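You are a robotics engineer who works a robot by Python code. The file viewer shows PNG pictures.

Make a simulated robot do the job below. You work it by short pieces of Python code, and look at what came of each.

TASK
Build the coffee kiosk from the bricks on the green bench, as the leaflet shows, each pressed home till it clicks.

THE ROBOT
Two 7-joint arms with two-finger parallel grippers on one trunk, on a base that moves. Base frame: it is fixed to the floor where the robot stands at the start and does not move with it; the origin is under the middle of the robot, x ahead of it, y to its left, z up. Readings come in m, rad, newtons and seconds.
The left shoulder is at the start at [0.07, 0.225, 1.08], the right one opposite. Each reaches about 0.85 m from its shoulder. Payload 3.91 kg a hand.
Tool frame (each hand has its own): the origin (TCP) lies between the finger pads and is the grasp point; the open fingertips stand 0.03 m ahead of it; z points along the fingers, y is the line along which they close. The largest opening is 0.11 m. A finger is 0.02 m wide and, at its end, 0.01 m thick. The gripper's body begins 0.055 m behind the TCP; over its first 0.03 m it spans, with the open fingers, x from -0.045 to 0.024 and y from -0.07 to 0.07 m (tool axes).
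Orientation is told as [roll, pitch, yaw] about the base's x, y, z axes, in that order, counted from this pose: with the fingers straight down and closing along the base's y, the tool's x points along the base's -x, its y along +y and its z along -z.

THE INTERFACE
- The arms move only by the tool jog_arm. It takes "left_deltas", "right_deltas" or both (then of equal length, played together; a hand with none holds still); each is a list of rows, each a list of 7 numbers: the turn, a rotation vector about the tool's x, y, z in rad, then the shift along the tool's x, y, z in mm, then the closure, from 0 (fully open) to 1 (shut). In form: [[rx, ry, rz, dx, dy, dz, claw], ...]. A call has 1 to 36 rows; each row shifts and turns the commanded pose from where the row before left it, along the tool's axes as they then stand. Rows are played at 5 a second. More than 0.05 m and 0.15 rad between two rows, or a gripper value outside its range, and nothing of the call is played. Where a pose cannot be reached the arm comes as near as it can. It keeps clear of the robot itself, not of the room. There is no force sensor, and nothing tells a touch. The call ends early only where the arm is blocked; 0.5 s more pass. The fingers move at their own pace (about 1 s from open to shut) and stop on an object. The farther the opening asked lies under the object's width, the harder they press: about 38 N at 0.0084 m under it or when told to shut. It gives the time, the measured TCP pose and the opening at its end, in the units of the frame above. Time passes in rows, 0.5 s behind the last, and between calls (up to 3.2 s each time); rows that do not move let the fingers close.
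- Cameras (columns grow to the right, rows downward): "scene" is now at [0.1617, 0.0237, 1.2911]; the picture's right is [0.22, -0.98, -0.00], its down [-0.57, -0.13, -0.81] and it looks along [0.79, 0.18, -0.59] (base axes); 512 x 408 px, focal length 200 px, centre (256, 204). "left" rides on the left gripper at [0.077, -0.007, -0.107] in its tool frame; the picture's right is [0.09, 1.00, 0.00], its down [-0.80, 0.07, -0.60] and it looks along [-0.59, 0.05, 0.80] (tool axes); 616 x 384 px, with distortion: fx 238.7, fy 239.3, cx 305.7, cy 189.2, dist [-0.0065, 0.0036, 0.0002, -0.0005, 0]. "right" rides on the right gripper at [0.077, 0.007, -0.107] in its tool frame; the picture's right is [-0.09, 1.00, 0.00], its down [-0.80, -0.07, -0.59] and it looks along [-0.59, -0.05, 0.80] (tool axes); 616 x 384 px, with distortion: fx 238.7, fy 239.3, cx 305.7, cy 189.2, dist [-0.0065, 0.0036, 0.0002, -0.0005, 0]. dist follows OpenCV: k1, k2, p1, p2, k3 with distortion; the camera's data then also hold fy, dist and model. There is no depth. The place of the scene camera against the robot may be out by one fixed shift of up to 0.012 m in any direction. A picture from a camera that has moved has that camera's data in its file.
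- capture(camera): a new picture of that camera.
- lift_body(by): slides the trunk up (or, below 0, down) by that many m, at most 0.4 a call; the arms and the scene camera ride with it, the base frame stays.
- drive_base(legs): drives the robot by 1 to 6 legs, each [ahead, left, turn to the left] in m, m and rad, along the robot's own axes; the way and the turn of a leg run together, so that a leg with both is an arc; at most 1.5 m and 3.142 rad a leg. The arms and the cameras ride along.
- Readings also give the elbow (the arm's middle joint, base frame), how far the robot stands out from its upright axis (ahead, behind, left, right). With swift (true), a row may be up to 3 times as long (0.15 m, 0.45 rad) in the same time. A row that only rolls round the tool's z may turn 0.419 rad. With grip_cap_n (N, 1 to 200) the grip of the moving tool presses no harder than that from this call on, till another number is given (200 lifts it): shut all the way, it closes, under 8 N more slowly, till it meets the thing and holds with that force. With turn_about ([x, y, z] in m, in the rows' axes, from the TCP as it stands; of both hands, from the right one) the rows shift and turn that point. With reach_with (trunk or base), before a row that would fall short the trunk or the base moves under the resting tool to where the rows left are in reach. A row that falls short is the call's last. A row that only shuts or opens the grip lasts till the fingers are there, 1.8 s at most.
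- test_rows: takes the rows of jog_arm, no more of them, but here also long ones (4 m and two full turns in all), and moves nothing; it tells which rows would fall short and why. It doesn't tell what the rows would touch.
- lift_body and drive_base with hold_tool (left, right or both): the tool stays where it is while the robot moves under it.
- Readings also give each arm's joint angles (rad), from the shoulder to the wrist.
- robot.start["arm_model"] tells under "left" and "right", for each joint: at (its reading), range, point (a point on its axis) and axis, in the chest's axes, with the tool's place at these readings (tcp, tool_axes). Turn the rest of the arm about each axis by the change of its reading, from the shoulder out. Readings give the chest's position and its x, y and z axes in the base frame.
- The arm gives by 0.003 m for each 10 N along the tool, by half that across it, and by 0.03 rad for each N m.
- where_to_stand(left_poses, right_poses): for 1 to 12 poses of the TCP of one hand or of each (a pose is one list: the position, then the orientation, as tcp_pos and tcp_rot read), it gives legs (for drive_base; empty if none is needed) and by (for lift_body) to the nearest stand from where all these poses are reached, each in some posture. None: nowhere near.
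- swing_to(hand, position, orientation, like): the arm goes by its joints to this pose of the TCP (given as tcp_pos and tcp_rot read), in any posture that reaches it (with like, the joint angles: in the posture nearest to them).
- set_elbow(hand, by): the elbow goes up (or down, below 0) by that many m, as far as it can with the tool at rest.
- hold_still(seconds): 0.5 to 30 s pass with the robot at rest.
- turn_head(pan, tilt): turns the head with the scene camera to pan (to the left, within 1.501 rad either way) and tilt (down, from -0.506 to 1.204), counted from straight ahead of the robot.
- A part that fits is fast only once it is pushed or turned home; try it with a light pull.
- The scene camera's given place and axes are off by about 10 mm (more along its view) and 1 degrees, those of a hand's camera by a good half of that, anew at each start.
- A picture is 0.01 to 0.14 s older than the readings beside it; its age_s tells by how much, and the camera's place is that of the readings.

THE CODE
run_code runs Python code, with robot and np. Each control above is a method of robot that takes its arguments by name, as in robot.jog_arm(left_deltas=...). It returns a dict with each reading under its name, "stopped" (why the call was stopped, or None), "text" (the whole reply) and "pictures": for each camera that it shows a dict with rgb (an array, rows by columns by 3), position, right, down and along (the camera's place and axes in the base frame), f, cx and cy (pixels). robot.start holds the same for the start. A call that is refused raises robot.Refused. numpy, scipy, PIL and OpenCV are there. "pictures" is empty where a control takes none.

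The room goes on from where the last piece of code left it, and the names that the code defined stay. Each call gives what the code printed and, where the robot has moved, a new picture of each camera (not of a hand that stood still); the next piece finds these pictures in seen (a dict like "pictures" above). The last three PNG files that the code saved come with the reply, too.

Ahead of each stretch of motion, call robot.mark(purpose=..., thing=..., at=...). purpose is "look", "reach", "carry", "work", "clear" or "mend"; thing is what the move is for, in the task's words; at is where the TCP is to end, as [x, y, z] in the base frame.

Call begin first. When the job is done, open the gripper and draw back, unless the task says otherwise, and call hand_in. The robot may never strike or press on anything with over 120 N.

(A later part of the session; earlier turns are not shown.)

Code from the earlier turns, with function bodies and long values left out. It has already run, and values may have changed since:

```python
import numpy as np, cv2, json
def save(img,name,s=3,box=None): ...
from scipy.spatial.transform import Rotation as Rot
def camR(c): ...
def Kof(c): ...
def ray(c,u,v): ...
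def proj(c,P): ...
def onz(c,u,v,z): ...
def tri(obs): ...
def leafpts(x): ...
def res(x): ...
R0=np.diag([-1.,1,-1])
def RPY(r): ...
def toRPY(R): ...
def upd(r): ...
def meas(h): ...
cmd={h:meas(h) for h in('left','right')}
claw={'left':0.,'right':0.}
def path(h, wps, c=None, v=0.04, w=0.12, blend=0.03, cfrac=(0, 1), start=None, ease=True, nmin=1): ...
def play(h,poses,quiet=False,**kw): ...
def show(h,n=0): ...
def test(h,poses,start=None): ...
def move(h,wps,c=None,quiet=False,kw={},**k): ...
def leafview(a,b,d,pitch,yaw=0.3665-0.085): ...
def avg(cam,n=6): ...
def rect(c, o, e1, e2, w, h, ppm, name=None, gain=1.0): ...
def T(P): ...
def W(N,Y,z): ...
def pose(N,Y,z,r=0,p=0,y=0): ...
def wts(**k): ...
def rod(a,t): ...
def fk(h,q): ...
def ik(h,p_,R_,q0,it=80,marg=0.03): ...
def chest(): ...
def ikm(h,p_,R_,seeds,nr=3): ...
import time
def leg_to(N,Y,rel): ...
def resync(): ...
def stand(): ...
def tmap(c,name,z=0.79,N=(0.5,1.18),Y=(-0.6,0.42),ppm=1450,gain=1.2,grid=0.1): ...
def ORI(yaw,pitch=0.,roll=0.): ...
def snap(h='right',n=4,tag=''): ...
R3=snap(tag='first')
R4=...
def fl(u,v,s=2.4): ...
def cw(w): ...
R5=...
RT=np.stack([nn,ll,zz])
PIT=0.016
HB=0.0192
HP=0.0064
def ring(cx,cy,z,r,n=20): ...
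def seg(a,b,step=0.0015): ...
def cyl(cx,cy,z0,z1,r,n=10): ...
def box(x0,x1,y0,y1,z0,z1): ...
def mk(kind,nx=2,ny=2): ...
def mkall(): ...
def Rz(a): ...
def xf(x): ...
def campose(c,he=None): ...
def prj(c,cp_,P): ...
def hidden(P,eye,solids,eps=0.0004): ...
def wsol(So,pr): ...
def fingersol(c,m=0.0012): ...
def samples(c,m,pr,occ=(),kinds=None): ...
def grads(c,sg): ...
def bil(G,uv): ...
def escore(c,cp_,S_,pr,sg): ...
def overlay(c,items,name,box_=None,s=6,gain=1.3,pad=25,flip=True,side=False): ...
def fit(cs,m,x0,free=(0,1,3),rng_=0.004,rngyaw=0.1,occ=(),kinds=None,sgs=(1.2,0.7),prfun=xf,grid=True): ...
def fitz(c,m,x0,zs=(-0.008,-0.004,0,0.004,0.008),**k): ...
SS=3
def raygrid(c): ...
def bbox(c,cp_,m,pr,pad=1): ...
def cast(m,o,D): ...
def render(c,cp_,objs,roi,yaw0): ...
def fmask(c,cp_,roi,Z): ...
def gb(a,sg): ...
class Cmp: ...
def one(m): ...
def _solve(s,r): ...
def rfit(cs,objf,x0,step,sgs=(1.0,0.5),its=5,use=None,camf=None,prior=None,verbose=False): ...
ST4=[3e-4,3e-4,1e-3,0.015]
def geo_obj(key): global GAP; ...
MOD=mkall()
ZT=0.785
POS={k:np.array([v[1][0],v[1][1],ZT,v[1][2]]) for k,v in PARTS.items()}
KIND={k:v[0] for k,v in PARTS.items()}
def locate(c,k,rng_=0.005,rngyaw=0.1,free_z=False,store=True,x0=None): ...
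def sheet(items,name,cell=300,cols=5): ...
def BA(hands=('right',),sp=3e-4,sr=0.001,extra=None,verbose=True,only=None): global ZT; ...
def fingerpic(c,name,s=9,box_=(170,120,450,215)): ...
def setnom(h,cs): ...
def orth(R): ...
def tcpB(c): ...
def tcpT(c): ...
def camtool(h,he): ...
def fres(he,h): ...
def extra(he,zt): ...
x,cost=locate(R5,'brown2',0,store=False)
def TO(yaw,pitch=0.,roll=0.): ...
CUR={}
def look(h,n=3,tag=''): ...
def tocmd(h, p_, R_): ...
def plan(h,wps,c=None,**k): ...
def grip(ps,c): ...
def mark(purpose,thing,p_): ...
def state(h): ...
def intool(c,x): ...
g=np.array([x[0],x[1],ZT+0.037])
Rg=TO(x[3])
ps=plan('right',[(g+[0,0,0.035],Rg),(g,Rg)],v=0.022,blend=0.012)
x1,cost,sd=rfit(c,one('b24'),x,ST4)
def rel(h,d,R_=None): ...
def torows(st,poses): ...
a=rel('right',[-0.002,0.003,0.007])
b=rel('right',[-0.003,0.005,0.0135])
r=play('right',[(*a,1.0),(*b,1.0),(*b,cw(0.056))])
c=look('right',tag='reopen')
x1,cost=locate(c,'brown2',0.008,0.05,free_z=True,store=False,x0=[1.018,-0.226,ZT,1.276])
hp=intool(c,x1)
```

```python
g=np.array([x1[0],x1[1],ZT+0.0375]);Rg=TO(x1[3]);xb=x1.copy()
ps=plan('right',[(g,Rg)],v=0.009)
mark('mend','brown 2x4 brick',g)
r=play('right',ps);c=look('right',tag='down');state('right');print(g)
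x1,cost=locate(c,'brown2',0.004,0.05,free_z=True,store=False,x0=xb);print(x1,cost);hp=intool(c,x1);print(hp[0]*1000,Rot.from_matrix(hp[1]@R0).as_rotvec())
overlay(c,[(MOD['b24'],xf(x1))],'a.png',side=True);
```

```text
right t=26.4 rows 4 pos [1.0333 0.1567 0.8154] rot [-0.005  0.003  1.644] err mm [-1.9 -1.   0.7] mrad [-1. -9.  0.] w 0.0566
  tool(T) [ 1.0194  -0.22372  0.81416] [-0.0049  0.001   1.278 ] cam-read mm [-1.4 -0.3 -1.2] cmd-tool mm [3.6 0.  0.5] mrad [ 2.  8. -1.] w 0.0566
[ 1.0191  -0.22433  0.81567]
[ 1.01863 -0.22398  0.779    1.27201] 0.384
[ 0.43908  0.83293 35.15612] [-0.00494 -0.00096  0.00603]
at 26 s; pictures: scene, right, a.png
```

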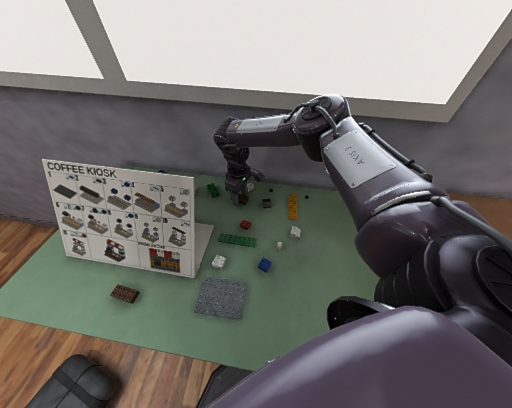

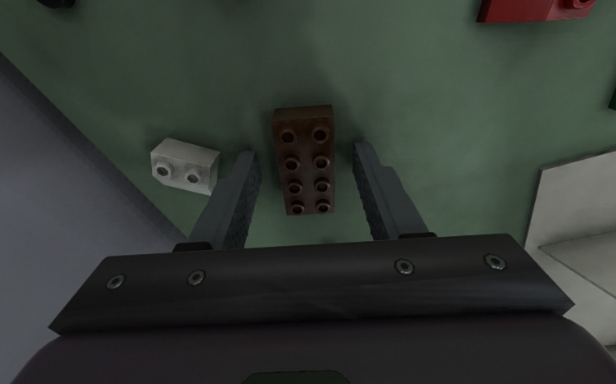

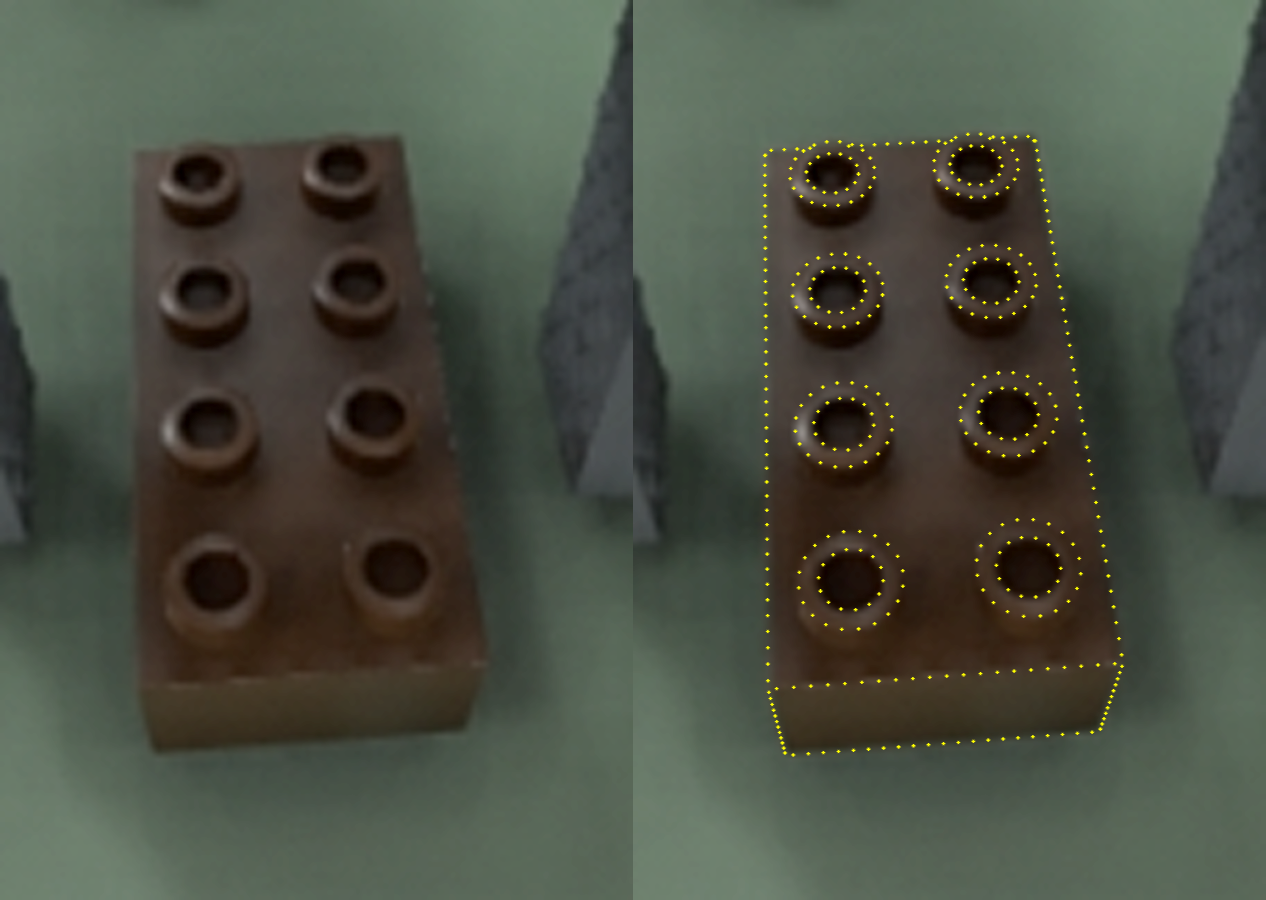

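```python
a=rel('right',[-0.0006,0,0.0012])
r=play('right',[(*a,claw['right']),(*a,1.0)],grip_cap_n=20);c=look('right',tag='closed');state('right')
x1,cost=locate(c,'brown2',0.002,0.0,free_z=True,store=False,x0=x1);print(x1,cost);hp=intool(c,x1);print(hp[0]*1000,Rot.from_matrix(hp[1]@R0).as_rotvec())
overlay(c,[(MOD['b24'],xf(x1))],'a.png',side=True);
```

```text
right t=28.4 rows 2 pos [1.0318 0.1577 0.816 ] rot [0.001 0.003 1.646] err mm [-2.8  0.2  0.1] mrad [-2. -3.  2.] w 0.0309
  tool(T) [ 1.02093 -0.22269  0.81651] [-0.0004  0.0025  1.28  ] cam-read mm [1.1 0.2 0.5] cmd-tool mm [ 1.4 -1.  -0.7] mrad [ 3.  3. -3.] w 0.0309
[ 1.02064 -0.22379  0.78011  1.28431] 0.398
[ 1.04193 -0.01412 36.40172] [-0.00042 -0.00247 -0.0043 ]
at 28 s; pictures: scene, right, a.png
```

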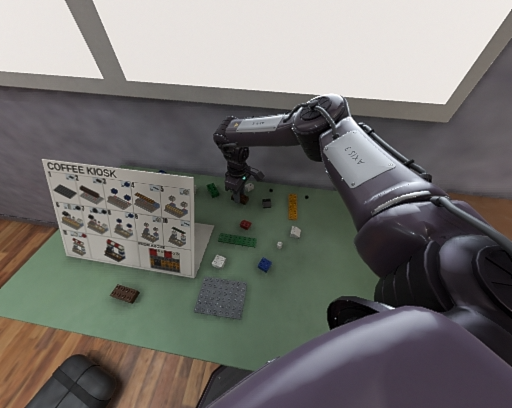

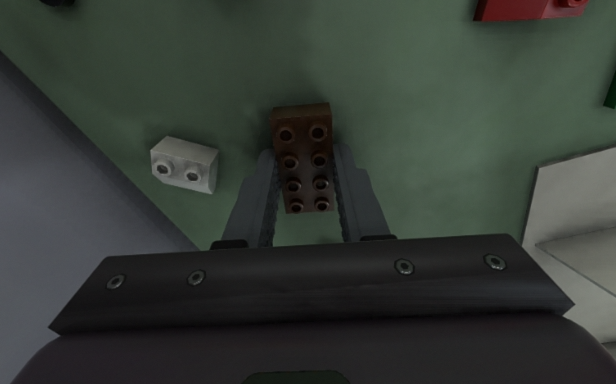

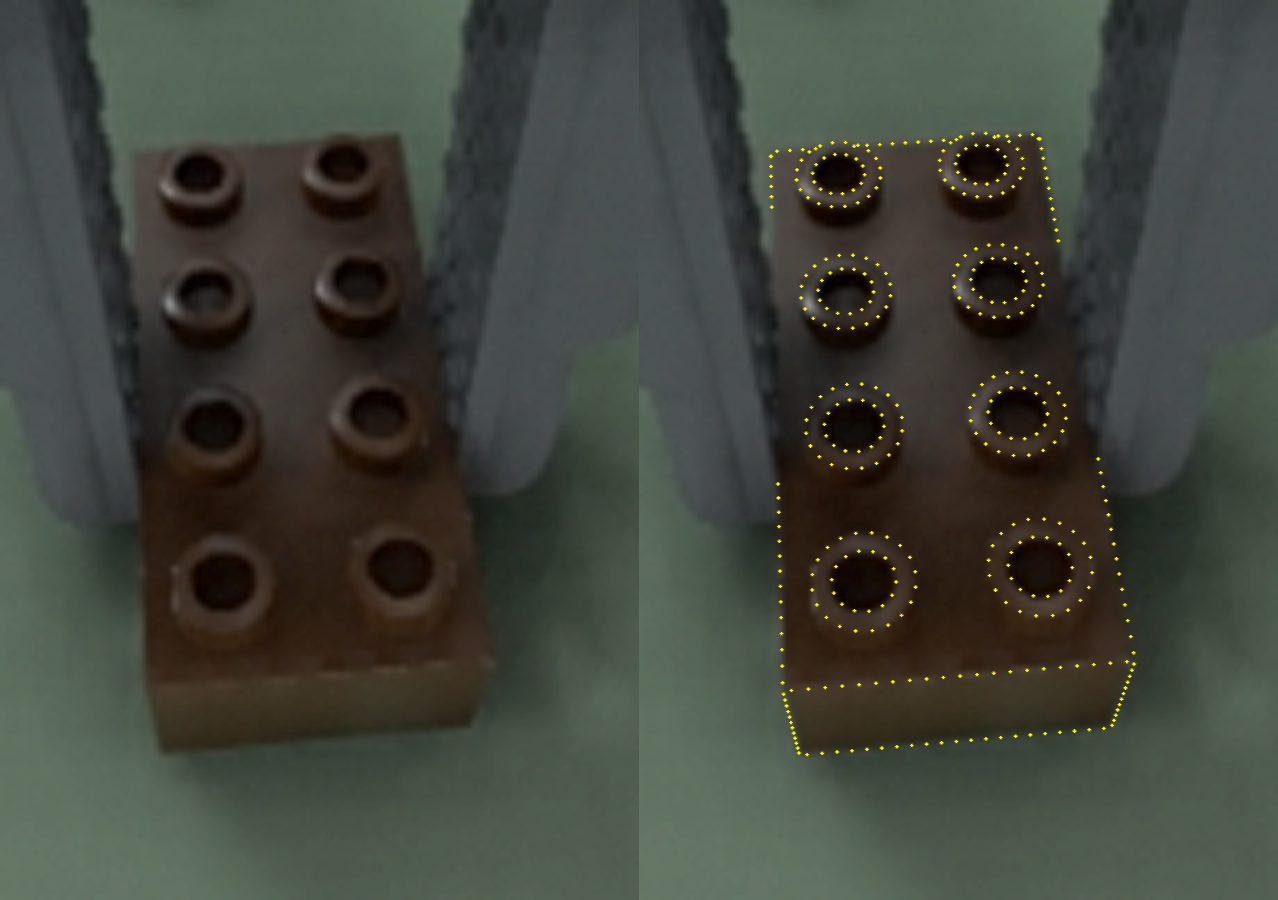

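```python
HELD={'right':(KIND['brown2'],hp)}
def cell(col,row,lev): return np.array([(row-2.5)*PIT,(3.5-col)*PIT,HP+lev])
DES=dict(brownR=('b24',cell(5.5,1.5,0),np.pi/2,1),brownL=('b24',cell(1.5,1.5,0),np.pi/2,1),
 blueL1=('b22',cell(0.5,4.5,0),0,2),blueR1=('b22',cell(6.5,4.5,0),0,2),orange=('p28',cell(3.5,1.5,HB),np.pi/2,3),
 whiteL1=('b22',cell(0.5,4.5,HB),0,4),whiteR1=('b22',cell(6.5,4.5,HB),0,4),k22=('b22',cell(1.5,1.5,HB+HP),0,5),
 cupL=('cup',cell(4,1,HB+HP),0,4),cupR=('cup',cell(6,1,HB+HP),0,4),lidL=('lid',cell(4,1,2*HB+HP),0,5),lidR=('lid',cell(6,1,2*HB+HP),0,5),ks=('slope',cell(1.5,1.5,2*HB+HP),0,5),
 blueL2=('b22',cell(0.5,4.5,2*HB),0,2),blueR2=('b22',cell(6.5,4.5,2*HB),0,2),whiteL2=('b22',cell(0.5,4.5,3*HB),0,4),whiteR2=('b22',cell(6.5,4.5,3*HB),0,4),
 green=('p28',cell(3.5,4.5,4*HB),np.pi/2,6),s0=('slope',cell(0.5,4.5,4*HB+HP),0,7),s1=('slope',cell(2.5,4.5,4*HB+HP),0,4),s2=('slope',cell(4.5,4.5,4*HB+HP),0,7),s3=('slope',cell(6.5,4.5,4*HB+HP),0,4))
BUILT=[]
def slot(name,xp=None,up=0.,turn=0.,off=(0,0)):
    p_,R_=xf(POS['base'] if xp is None else xp);d=DES[name];return p_+R_@(d[1]+[off[0],off[1],up]),R_@Rz(d[2]+turn)
def toolfor(h,pr):
    hp,hR=HELD[h][1];R=pr[1]@hR.T;return pr[0]-R@hp,R
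def asm(xp,names=None): return [(MOD['base'],xf(xp),0)]+[(MOD[DES[n][0]],slot(n,xp),DES[n][3]) for n in (BUILT if names is None else names)]
tg=toolfor('right',slot('brownR',up=0.02));print(tg[0],toRPY(tg[1]))
tp,tR=tcpT(c)
ps=plan('right',[(tp+[0,0,0.05],tR),(np.array([0.90,-0.29,0.88]),TO(1.4)),(tg[0]+[0,0,0.04],tg[1]),tg],v=0.04,blend=0.025);print(len(ps));r=test('right',ps)
if 'every row' in r['text']:
    mark('carry','brown 2x4 brick',tg[0]);r=play('right',ps,grip_cap_n=200);c=look('right',tag='hover brownR');state('right')
    save(c['rgb'][::-1,::-1],'a.png',4,(120,130,500,384))
```

```text
[ 0.6365  -0.28304  0.84097] [-0.00043  0.00246  1.59294]
14
every row is in reach
right t=31.7 rows 14 pos [ 0.693  -0.0383  0.8393] rot [0.    0.    1.955] err mm [-4.4 -1.7 -1. ] mrad [ 1. -3. -2.] w 0.0305
  tool(T) [ 0.63328 -0.28348  0.83839] [-0.0004  0.0001  1.5878] cam-read mm [-0.2  0.6 -0.9] cmd-tool mm [ 4.7 -0.6  1.9] mrad [0. 3. 2.] w 0.0305
at 32 s; pictures: scene, right, a.png
```

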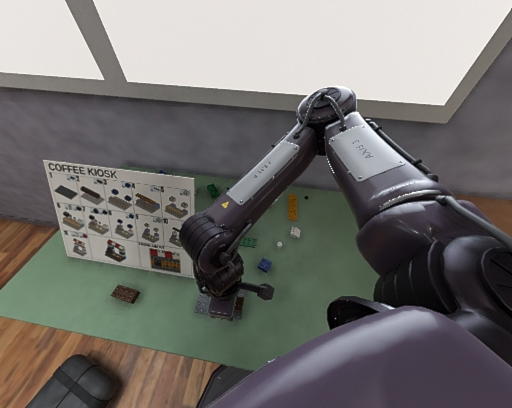

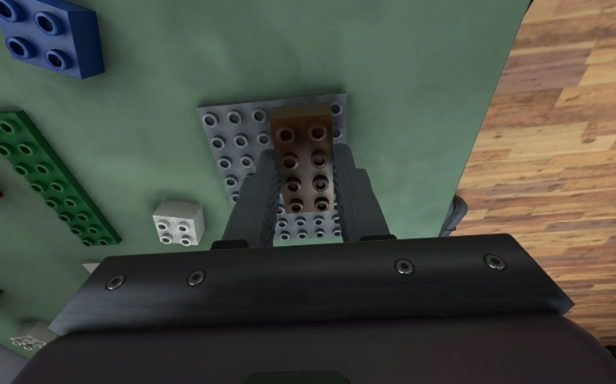

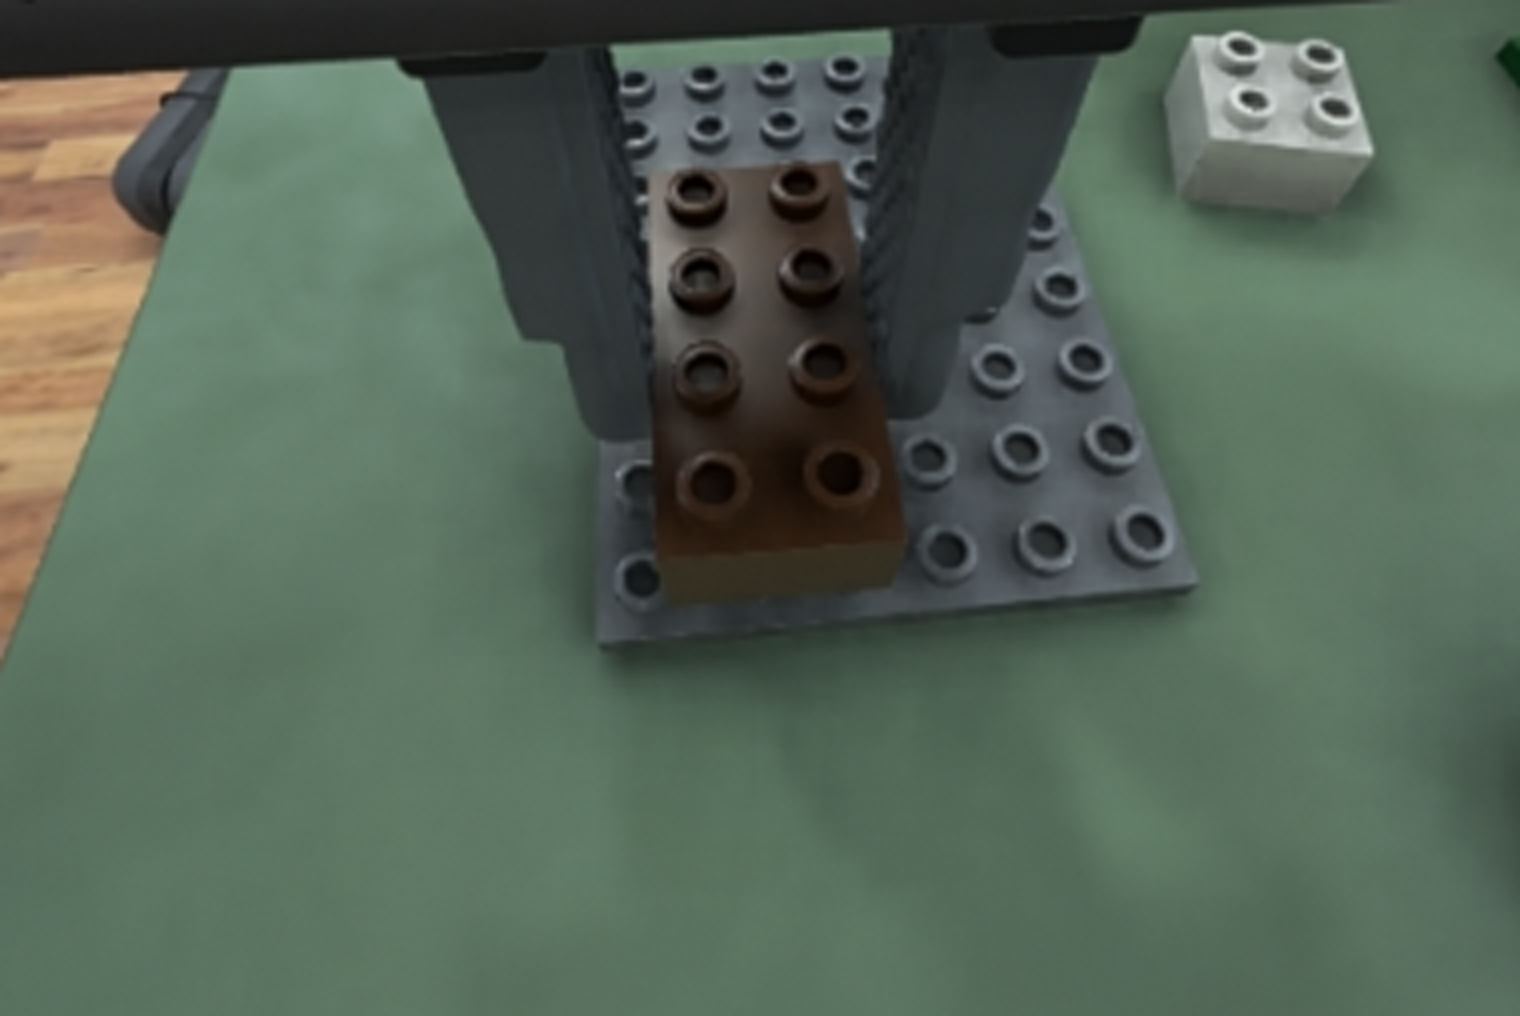

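```python
def heldpose(c,h,d):
    hp,hR=HELD[h][1];tp,tR=tcpT(c);return tp+tR@(hp+d[:3]),tR@Rot.from_rotvec([d[4],d[5],d[3]]).as_matrix()@hR
def measure(h,name,turn=0.,coarse=0.004,pic='a.png',fitheld=True,keep=True,htilt=0.02,ptilt=0.003,zsd=0.0015,hcoarse=0):
    c=CUR[h];m=MOD[HELD[h][0]];rd=m['kind'] in('cup','lid');xp=np.r_[POS['base'],0,0];d=np.zeros(6)
    if coarse:
        occ=wsol(m['So'],heldpose(c,h,d));ob=asm(xp);cp_=campose(c);Ss=[]
        for i,(mm,pr,g) in enumerate(ob):
            o2=occ+[s_ for j,(m2,p2,_) in enumerate(ob) if j!=i for s_ in wsol(m2['So'][:1],p2)];S_=samples(c,mm,pr,o2);Ss.append((S_[0]@pr[1].T+pr[0],S_[1]@pr[1].T))
        S_=(np.concatenate([a for a,b in Ss]),np.concatenate([b for a,b in Ss]));g=np.arange(-coarse,coarse+1e-9,0.001)
        sc=[(escore(c,cp_,S_,(np.array([a,b,0]),np.eye(3)),1.0).mean(),a,b) for a in g for b in g];_,a,b=max(sc);xp[0]+=a;xp[1]+=b
    if hcoarse:
        xh,_=fit(c,m,np.zeros(6),free=(0,1),rng_=hcoarse,prfun=lambda y:heldpose(c,h,y),sgs=(1.0,));d[:2]=xh[:2]
    stp=[3e-4,3e-4,8e-4,0.008,0.012,0.012];sth=[3e-4,3e-4,6e-4,0 if rd else 0.015,0.03,0.03] if fitheld else [0]*6
    x,cost,sd=rfit(c,lambda x,c:asm(x[:6])+[(m,heldpose(c,h,x[6:]),8)],np.r_[xp,d],stp+sth,its=4,
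        prior=(np.r_[xp,d],np.array([0.01,0.01,zsd,0.1,ptilt,ptilt,0.003,0.0005,0.002,0.01,0.005,htilt])/5))
    xp=x[:6];ph=heldpose(c,h,x[6:]);sl=slot(name,xp,turn=turn);Rp=xf(xp)[1]
    e=Rp.T@(ph[0]-sl[0]);er=Rp.T@Rot.from_matrix(ph[1]@sl[1].T).as_rotvec()
    if rd: ax=Rp.T@ph[1][:,2];er=np.array([-ax[1],ax[0],0])
    tp,tR=tcpT(c);hp=(tR.T@(ph[0]-tp),tR.T@ph[1])
    print(name,'err mm',(e*1000).round(2),'mrad',(er*1000).round(0),'cost',cost,'| plate',xp.round(4),'| held',(hp[0]*1000).round(1),'d',(x[6:]*1000).round(1))
    if keep: HELD[h]=(HELD[h][0],hp);POS['base']=xp[:4].copy()
    if pic:
        ob=asm(xp)+[(m,ph,8)];its_=[]
        for i,(mm,pr,g) in enumerate(ob): its_.append((mm,pr,[s_ for j,(m2,p2,_) in enumerate(ob) if j!=i for s_ in wsol(m2['So'][:1],p2)]))
        overlay(c,its_[::-1],pic,side=True,pad=8)
    M=dict(e=e,er=er,Rp=Rp,ph=ph,xp=xp,h=h,cmd=cmd[h],tp=tp,cost=cost);measure.last=M;return M
t0=time.time();M=measure('right','brownR');print(time.time()-t0)
```

```text
brownR err mm [-3.65 -0.98 17.48] mrad [ 10.   2. -10.] cost 0.434 | plate [ 0.6521 -0.2511  0.7781  0.0283 -0.0015 -0.0012] | held [ 1.1 -0.  36.4] d [ 0.  -0.   0.   2.7 -0.6 -6.6]
74.22420716285706
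at 32 s; pictures: a.png
```

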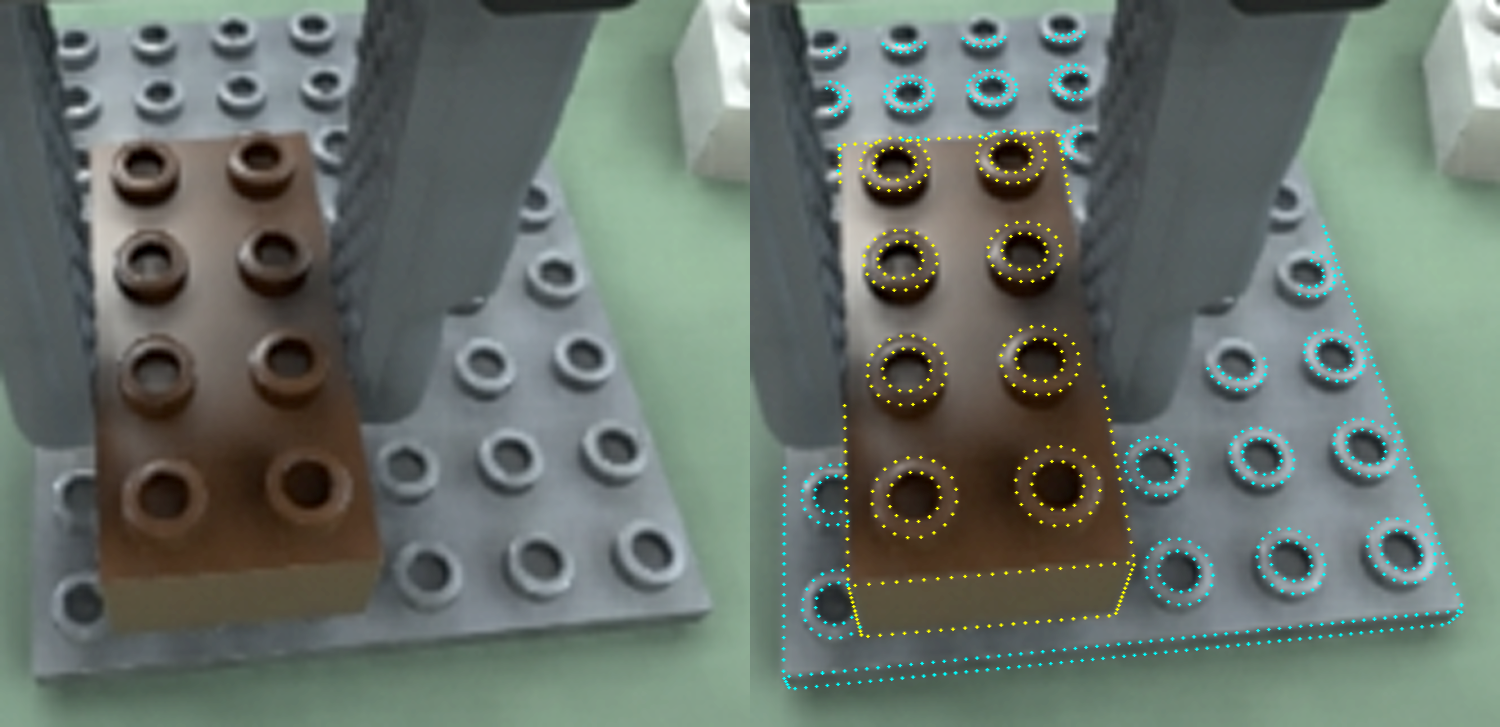

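```python
import os; print(os.cpu_count())
def corrected(M,up,off=(0,0),rot=(1,1,1),gain=1.):
    # command pose that puts the held part `up` above its seat
    Rp=M['Rp'];dR=Rot.from_rotvec(-Rp@(M['er']*np.array(rot))).as_matrix();dp=Rp@((np.array([off[0],off[1],up])-M['e'])*[gain,gain,1])
    arm=M['tp']-M['ph'][0];dp=dp+dR@arm-arm
    return M['cmd'][0]+RT.T@dp,orth(RT.T@dR@RT@M['cmd'][1])
a=corrected(M,0.0075,rot=(0.5,0.5,1))
r=move('right',[a],v=0.005);c=look('right',tag='near brownR');state('right')
def measure(h,name,turn=0.,coarse=0.004,pic='a.png',fitheld=True,keep=True,htilt=0.01,ptilt=0.003,zsd=0.0015,hcoarse=0,sgs=(0.9,0.5)):
    c=CUR[h];m=MOD[HELD[h][0]];rd=m['kind'] in('cup','lid');xp=np.r_[POS['base'],0,0];d=np.zeros(6)
    if coarse:
        occ=wsol(m['So'],heldpose(c,h,d));ob=asm(xp);cp_=campose(c);Ss=[]
        for i,(mm,pr,g) in enumerate(ob):
            o2=occ+[s_ for j,(m2,p2,_) in enumerate(ob) if j!=i for s_ in wsol(m2['So'][:1],p2)];S_=samples(c,mm,pr,o2);Ss.append((S_[0]@pr[1].T+pr[0],S_[1]@pr[1].T))
        S_=(np.concatenate([a for a,b in Ss]),np.concatenate([b for a,b in Ss]));g=np.arange(-coarse,coarse+1e-9,0.001)
        sc=[(escore(c,cp_,S_,(np.array([a,b,0]),np.eye(3)),1.0).mean(),a,b) for a in g for b in g];_,a,b=max(sc);xp[0]+=a;xp[1]+=b
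    if hcoarse:
        xh,_=fit(c,m,np.zeros(6),free=(0,1),rng_=hcoarse,prfun=lambda y:heldpose(c,h,y),sgs=(1.0,));d[:2]=xh[:2]
    stp=[3e-4,3e-4,8e-4,0.008,0.012,0.012];sth=[3e-4,3e-4,6e-4,0 if rd else 0.015,0.03,0.03] if fitheld else [0]*6
    x,cost,sd=rfit2(c,lambda x,c:asm(x[:6])+[(m,heldpose(c,h,x[6:]),8)],np.r_[xp,d],stp+sth,sgs=sgs,
        prior=(np.r_[xp,d],np.array([0.01,0.01,zsd,0.1,ptilt,ptilt,0.003,0.0005,0.002,0.01,0.005,htilt])/5))
    xp=x[:6];ph=heldpose(c,h,x[6:]);sl=slot(name,xp,turn=turn);Rp=xf(xp)[1]
    e=Rp.T@(ph[0]-sl[0]);er=Rp.T@Rot.from_matrix(ph[1]@sl[1].T).as_rotvec()
    if rd: ax=Rp.T@ph[1][:,2];er=np.array([-ax[1],ax[0],0])
    tp,tR=tcpT(c);hp=(tR.T@(ph[0]-tp),tR.T@ph[1])
    print(name,'err mm',(e*1000).round(2),'mrad',(er*1000).round(0),'cost',cost,'| plate',xp.round(4),'| held',(hp[0]*1000).round(1),'d',(x[6:]*1000).round(1))
    if keep: HELD[h]=(HELD[h][0],hp);POS['base']=xp[:4].copy()
    if pic:
        ob=asm(xp)+[(m,ph,8)];its_=[]
        for i,(mm,pr,g) in enumerate(ob): its_.append((mm,pr,[s_ for j,(m2,p2,_) in enumerate(ob) if j!=i for s_ in wsol(m2['So'][:1],p2)]))
        overlay(c,its_[::-1],pic,side=True,pad=8)
    M=dict(e=e,er=er,Rp=Rp,ph=ph,xp=xp,h=h,cmd=cmd[h],tp=tp,cost=cost);measure.last=M;return M
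def rfit2(c,objf,x0,step,sgs=(0.9,0.5),its=5,prior=None,use=None):
    # as rfit, but the Jacobian comes from image gradients and the motion of the surface points
    x=np.array(x0,float);step=np.array(step,float);fr=np.nonzero(step)[0];cp_=campose(c)
    for sg in sgs:
        C=Cmp(c,cp_,objf(x,c),sg,2.5 if sg<0.8 else 4*sg,use=use);x0_,y0_,x1_,y1_=C.roi;Dg=raygrid(c)[y0_*SS+1:y1_*SS:SS,x0_*SS+1:x1_*SS:SS]
        for it in range(its):
            ob=objf(x,c);r=C.r0 if it==0 else C.rend(cp_,ob);C.solve(r);im=C.paint(r);H,Wd=r['shape']
            gx=cv2.Sobel(im,cv2.CV_32F,1,0,ksize=1)/2;gy=cv2.Sobel(im,cv2.CV_32F,0,1,ksize=1)/2
            Z=r['Z'].reshape(H,SS,Wd,SS).transpose(0,2,1,3).reshape(H,Wd,-1);G=r['GI'].reshape(H,SS,Wd,SS).transpose(0,2,1,3).reshape(H,Wd,-1)
            hel=cv2.dilate((G==8).any(2).astype(np.uint8),np.ones((3,3),np.uint8))>0
            Zm=cv2.erode(np.minimum(Z.min(2),9).astype(np.float32),np.ones((3,3),np.uint8));ok=Zm<5
            Pw=(Dg[ok]*Zm[ok,None])@cp_[1].T+cp_[0];uv0=prj(c,cp_,Pw);hk=hel[ok];J=[]
            for j in fr:
                d=np.zeros(len(x));d[j]=step[j];o2=objf(x+d,c);P2=Pw.copy()
                for k,i in((~hk,0),(hk,-1)): P2[k]=(Pw[k]-ob[i][1][0])@ob[i][1][1]@o2[i][1][1].T+o2[i][1][0]
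                fl_=np.zeros((H,Wd,2),np.float32);fl_[ok]=prj(c,cp_,P2)-uv0
                j_=C.flt(-(gx*fl_[...,:1]+gy*fl_[...,1:]));J.append((j_-C.X@np.linalg.solve(C.G,C.Xw.T@j_)).ravel())
            J=np.array(J).T;w=np.repeat(C.w,3)/C.s2;A=J.T@(J*w[:,None]);b=J.T@(C.e.ravel()*w)
            if prior is not None:
                pw=(step[fr]/np.array(prior[1],float)[fr])**2;A+=np.diag(pw);b+=pw*(np.array(prior[0])[fr]-x[fr])/step[fr]
            d=np.linalg.solve(A+1e-3*np.eye(len(fr)),b)*1.2;d*=min(1,4/max(1e-9,abs(d).max()));x[fr]+=d*step[fr]
            if abs(d).max()<0.1: break
    return x,round(float(C.cost),3),None
t0=time.time();M=measure('right','brownR');print(time.time()-t0)
```

```text
2
right t=33.5 rows 4 pos [ 0.6974 -0.0349  0.8296] rot [-0.002  0.002  1.964] err mm [-2.9 -0.8 -0.7] mrad [ 4. -2. -2.] w 0.0305
  tool(T) [ 0.63863 -0.28309  0.82883] [ 0.0008 -0.0005  1.5972] cam-read mm [ 0.3 -0.5 -0.8] cmd-tool mm [2.9 0.3 1.5] mrad [-6.  1.  3.] w 0.0305
brownR err mm [0.18 0.1  6.92] mrad [11.  3.  1.] cost 0.459 | plate [ 0.6536 -0.2519  0.7792  0.0274 -0.0009 -0.0007] | held [ 1.1 -0.  36.3] d [ 0.  -0.  -0.1  0.  -0.2 -0.6]
4.76427698135376
at 34 s; pictures: scene, right, a.png
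```

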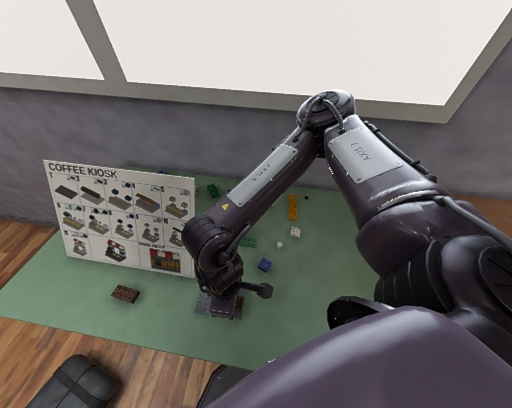

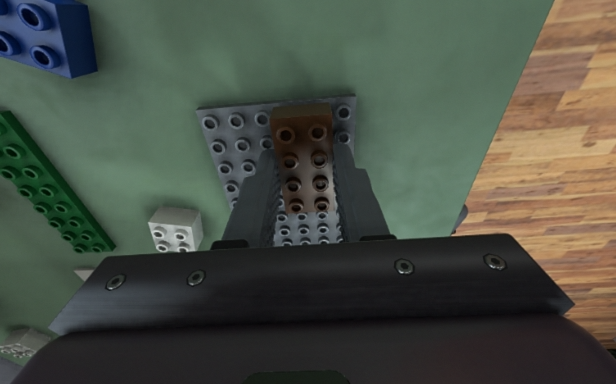

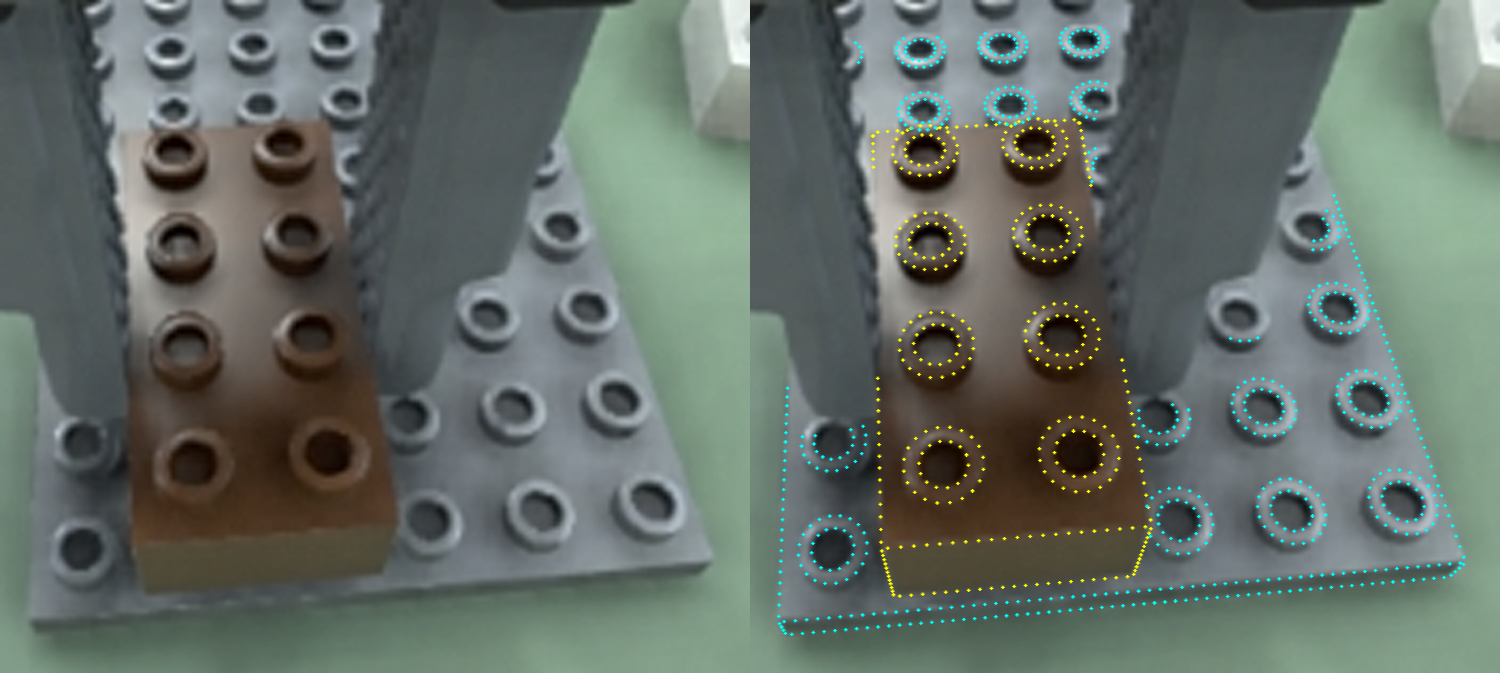

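```python
M0=M
mark('work','brown 2x4 brick',toolfor('right',slot('brownR'))[0])
a=corrected(M0,-0.002,rot=(0.3,0.3,1))
r=move('right',[a],v=0.003);c=look('right',tag='press1');state('right')
M=measure('right','brownR',coarse=0.002)
```

```text
right t=34.6 rows 5 pos [ 0.697  -0.0354  0.8262] rot [-0.003  0.008  1.965] err mm [-3.1 -1.2  4.8] mrad [ 2. -4. -1.] w 0.0305
  tool(T) [ 0.63677 -0.28144  0.82368] [-0.0031  0.0082  1.5982] cam-read mm [-1.7  0.8 -2.5] cmd-tool mm [ 4.6 -1.3 -2.3] mrad [-0.  4.  1.] w 0.0305
brownR err mm [-0.08  0.01  3.22] mrad [-0. -1. -1.] cost 0.447 | plate [ 0.6521 -0.2505  0.7778  0.0301 -0.001  -0.0009] | held [ 1.3 -0.1 36.2] d [ 0.1 -0.  -0.1  0.3 -0.2  2.5]
at 35 s; pictures: scene, right, a.png
```

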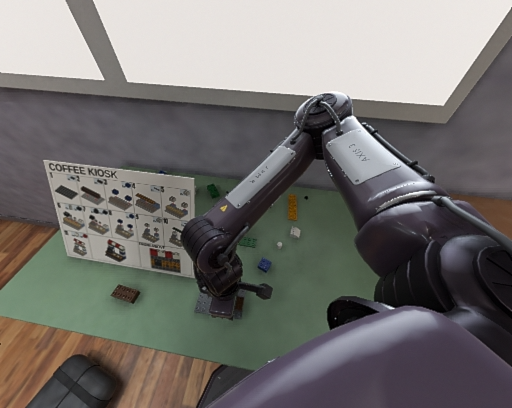

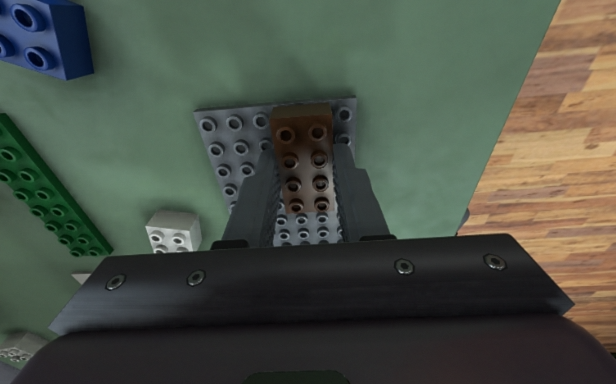

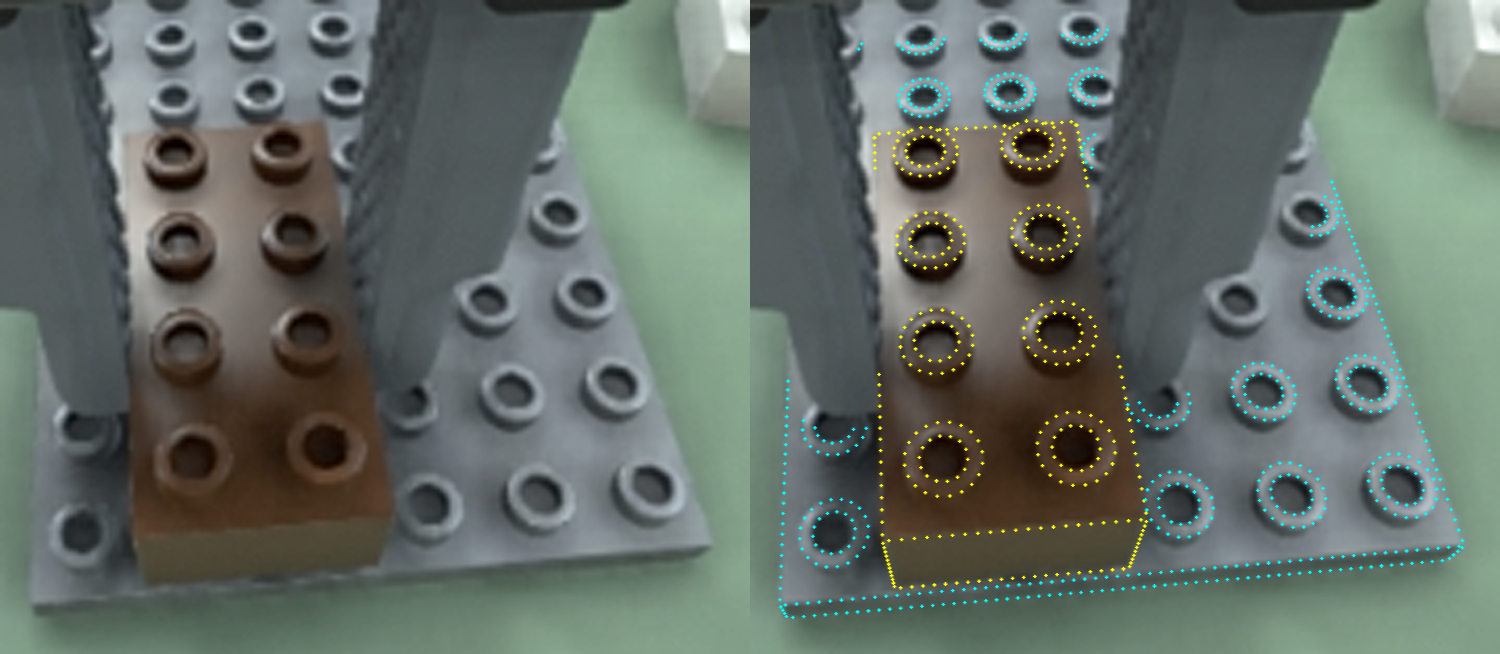

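```python
a=corrected(M0,-0.0065,rot=(0.3,0.3,1))
r=move('right',[a],v=0.003);c=look('right',tag='press2');state('right')
M=measure('right','brownR',coarse=0.003)
```

```text
right t=35.5 rows 3 pos [ 0.6987 -0.0338  0.8228] rot [-0.003  0.008  1.965] err mm [-1.4  0.4  5.9] mrad [ 2. -4. -1.] w 0.0305
  tool(T) [ 0.63672 -0.28167  0.82211] [-0.0019  0.0064  1.5964] cam-read mm [-3.3 -1.  -0.7] cmd-tool mm [ 4.6 -1.1 -5.2] mrad [-2.  3.  3.] w 0.0305
brownR err mm [-0.06  0.21  0.1 ] mrad [ 4. -0. -0.] cost 0.456 | plate [ 0.6521 -0.2507  0.7792  0.0271 -0.0003 -0.0006] | held [ 1.  -0.  36.4] d [-0.3  0.   0.2  0.3  0.2 -3.2]
at 36 s; pictures: scene, a.png
```

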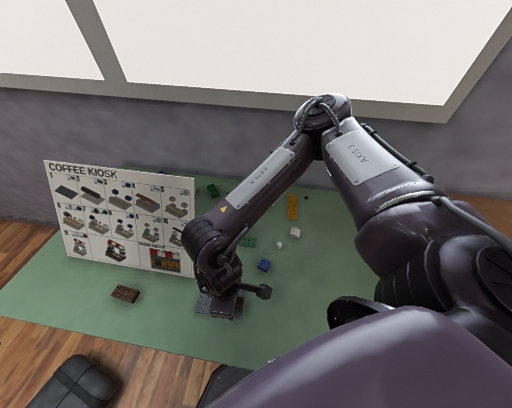

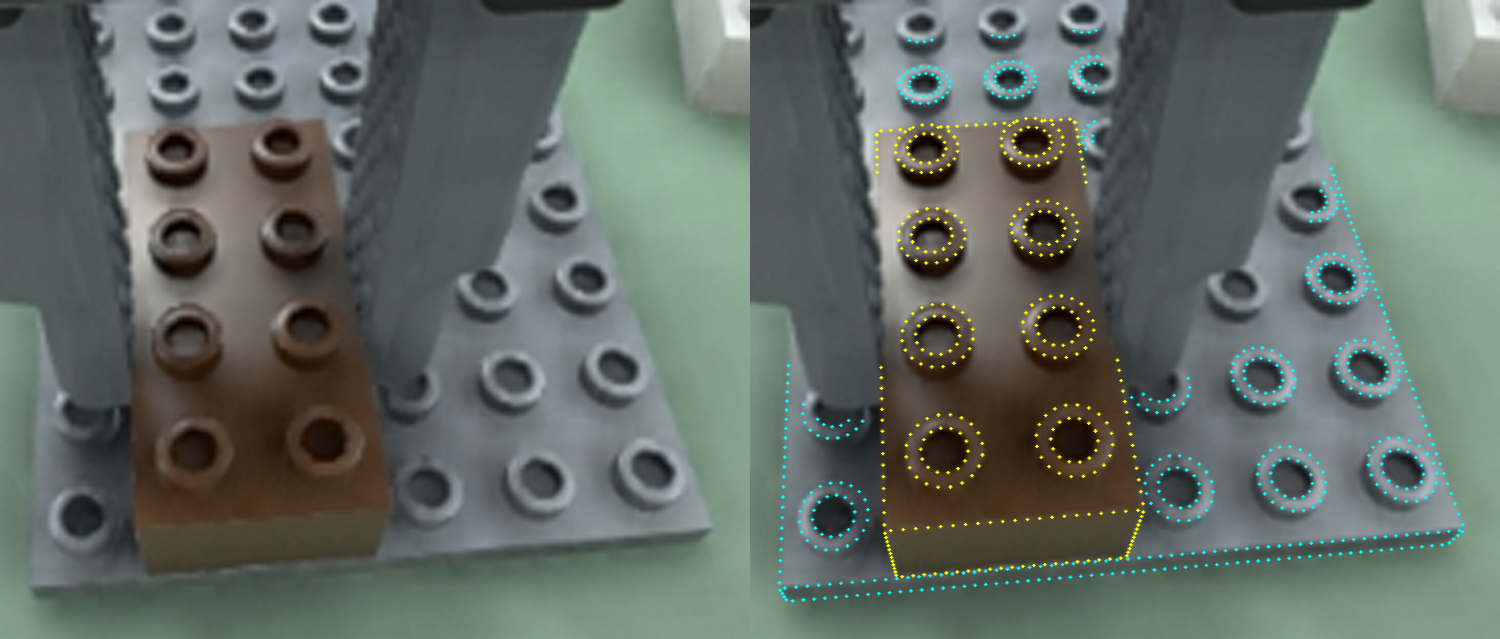

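```python
a=corrected(M0,0.002,rot=(0.3,0.3,1))
r=move('right',[a],v=0.005);c=look('right',tag='pull');state('right')
M=measure('right','brownR',coarse=0.002,zsd=0.003,keep=False)
for k in['white1','blue1','green']: print(k,POS[k],locate(c,k,0.002,0.0,free_z=True,store=False))
```

```text
right t=36.8 rows 4 pos [ 0.697  -0.0359  0.8256] rot [0.    0.013 1.963] err mm [-3.1 -1.7  0.2] mrad [-4. -3. -3.] w 0.0305
  tool(T) [ 0.63738 -0.28294  0.82339] [0.001  0.0115 1.5972] cam-read mm [-0.6  0.2 -2.2] cmd-tool mm [3.9 0.2 2. ] mrad [3. 0. 2.] w 0.0305
brownR err mm [-0.12  0.19  0.32] mrad [ 2.  2. -1.] cost 0.467 | plate [ 0.6527 -0.252   0.7801  0.0281 -0.0017 -0.0004] | held [ 0.9 -0.1 36.5] d [-0.1 -0.   0.1 -0.3  0.1 -1.8]
white1 [ 0.74678 -0.21867  0.77817 -0.22032] (array([ 0.74793, -0.21787,  0.77875, -0.21804]), 0.227)
blue1 [ 0.76076 -0.35789  0.77817 -0.39746] (array([ 0.76377, -0.35706,  0.77712, -0.38756]), 0.363)
green [ 0.83578 -0.25576  0.77817  1.55827] (array([ 0.83843, -0.25372,  0.7775 ,  1.56301]), 0.211)
at 37 s; pictures: scene, a.png
```

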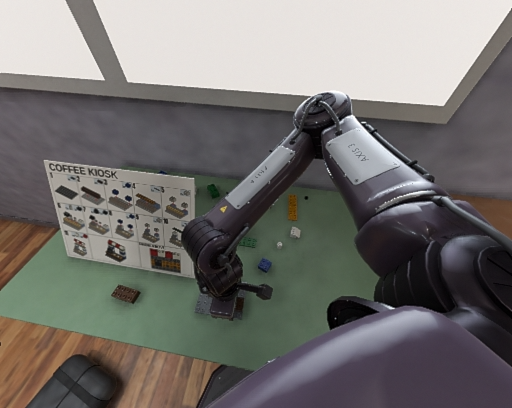

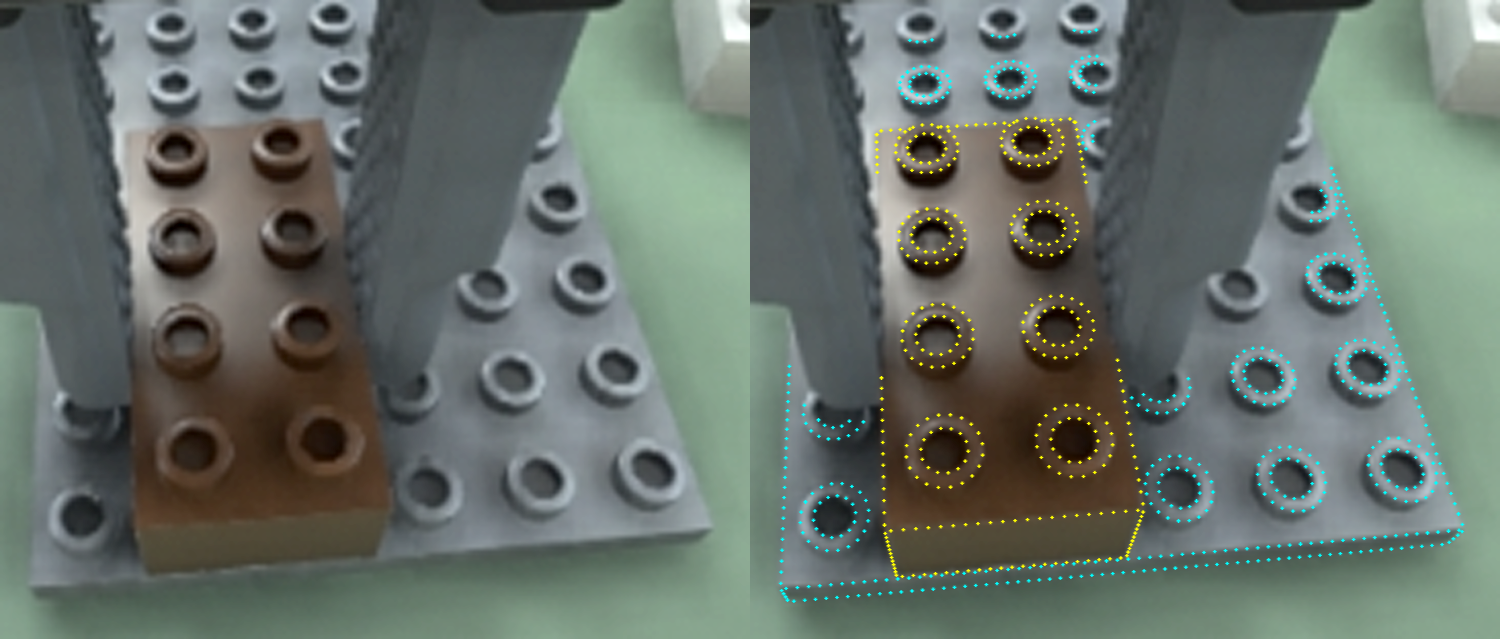

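```python
def rayT(c,u,v):
    cp_=campose(c);p_=cv2.undistortPoints(np.array([[[u,v]]],float),Kof(c),np.array(c['dist'],float))[0,0];return cp_[0],cp_[1]@np.r_[p_,1]
def onpl(c,u,v,ax,val): o,d=rayT(c,u,v);return o+d*(val-o[ax])/d[ax]
print('leaf br',onpl(R3,*fl(539,746),2,ZT),onpl(R4,*fl(151,848),2,ZT),'foot',onpl(R4,*fl(546,761),2,ZT+0.002),onpl(R4,*fl(567,418),2,ZT+0.002))
print('top right',onpl(R3,*fl(631,377),1,-0.158),'rib',onpl(R4,*fl(535,645),2,ZT+0.002),onpl(R4,*fl(552,454),2,ZT+0.002))
print('table back',onpl(R4,*fl(1130,900),2,ZT),onpl(R4,*fl(758,361),2,ZT))
new=dict(white3=('b22',[0.933,0.058,0.3]),white4=('b22',[0.931,0.128,0.7]),blue2=('b22',[1.102,0.135,-0.3]),blue3=('b22',[0.997,0.226,0.35]),blue4=('b22',[1.012,0.295,0.5]),rs2=('slope',[1.087,0.203,1.75]),cup2=('cup',[0.937,0.278,0]))
it=[]
for k,v in new.items():
    KIND[k]=v[0];m=MOD[v[0]];best=(-1,None)
    for yw in ([0] if v[0]=='cup' else np.arange(0,np.pi/2,0.15) if v[0]=='b22' else np.arange(1.2,2.3,0.15)):
        for dy in(-0.006,0.006):
            x,s_=fit(R4,m,[v[1][0]+0.001,v[1][1]+0.004+dy,ZT,yw],free=(0,1),rng_=0.004,sgs=(0.7,))
            if s_>best[0]:best=(s_,x)
    POS[k]=best[1];x,cost=locate(R4,k,0);POS[k]=x;print(k,x,cost);it.append((R4,k,x))
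sheet(it,'a.png',360,4)
```

```text
leaf br [ 0.68983 -0.15845  0.77817] [ 0.68801 -0.15822  0.77817] foot [ 0.88143 -0.1613   0.78017] [0.88334 0.2557  0.78017]
top right [ 0.84174 -0.158    1.03933] rib [ 0.86983 -0.07558  0.78017] [0.86996 0.17791 0.78017]
table back [ 1.14447 -0.29222  0.77817] [1.13779 0.35927 0.77817]
white3 [0.93311 0.06214 0.77817 1.23753] 0.442
white4 [0.93032 0.12971 0.77817 0.84331] 0.551
blue2 [1.10112 0.14652 0.77817 1.26705] 0.343
blue3 [0.99387 0.2382  0.77817 0.9492 ] 0.556
blue4 [1.00822 0.30167 0.77817 0.35932] 0.407
rs2 [1.0857  0.21373 0.77817 1.72895] 0.222
cup2 [0.93418 0.28861 0.77817 0.     ] 0.217
at 37 s; pictures: a.png
```

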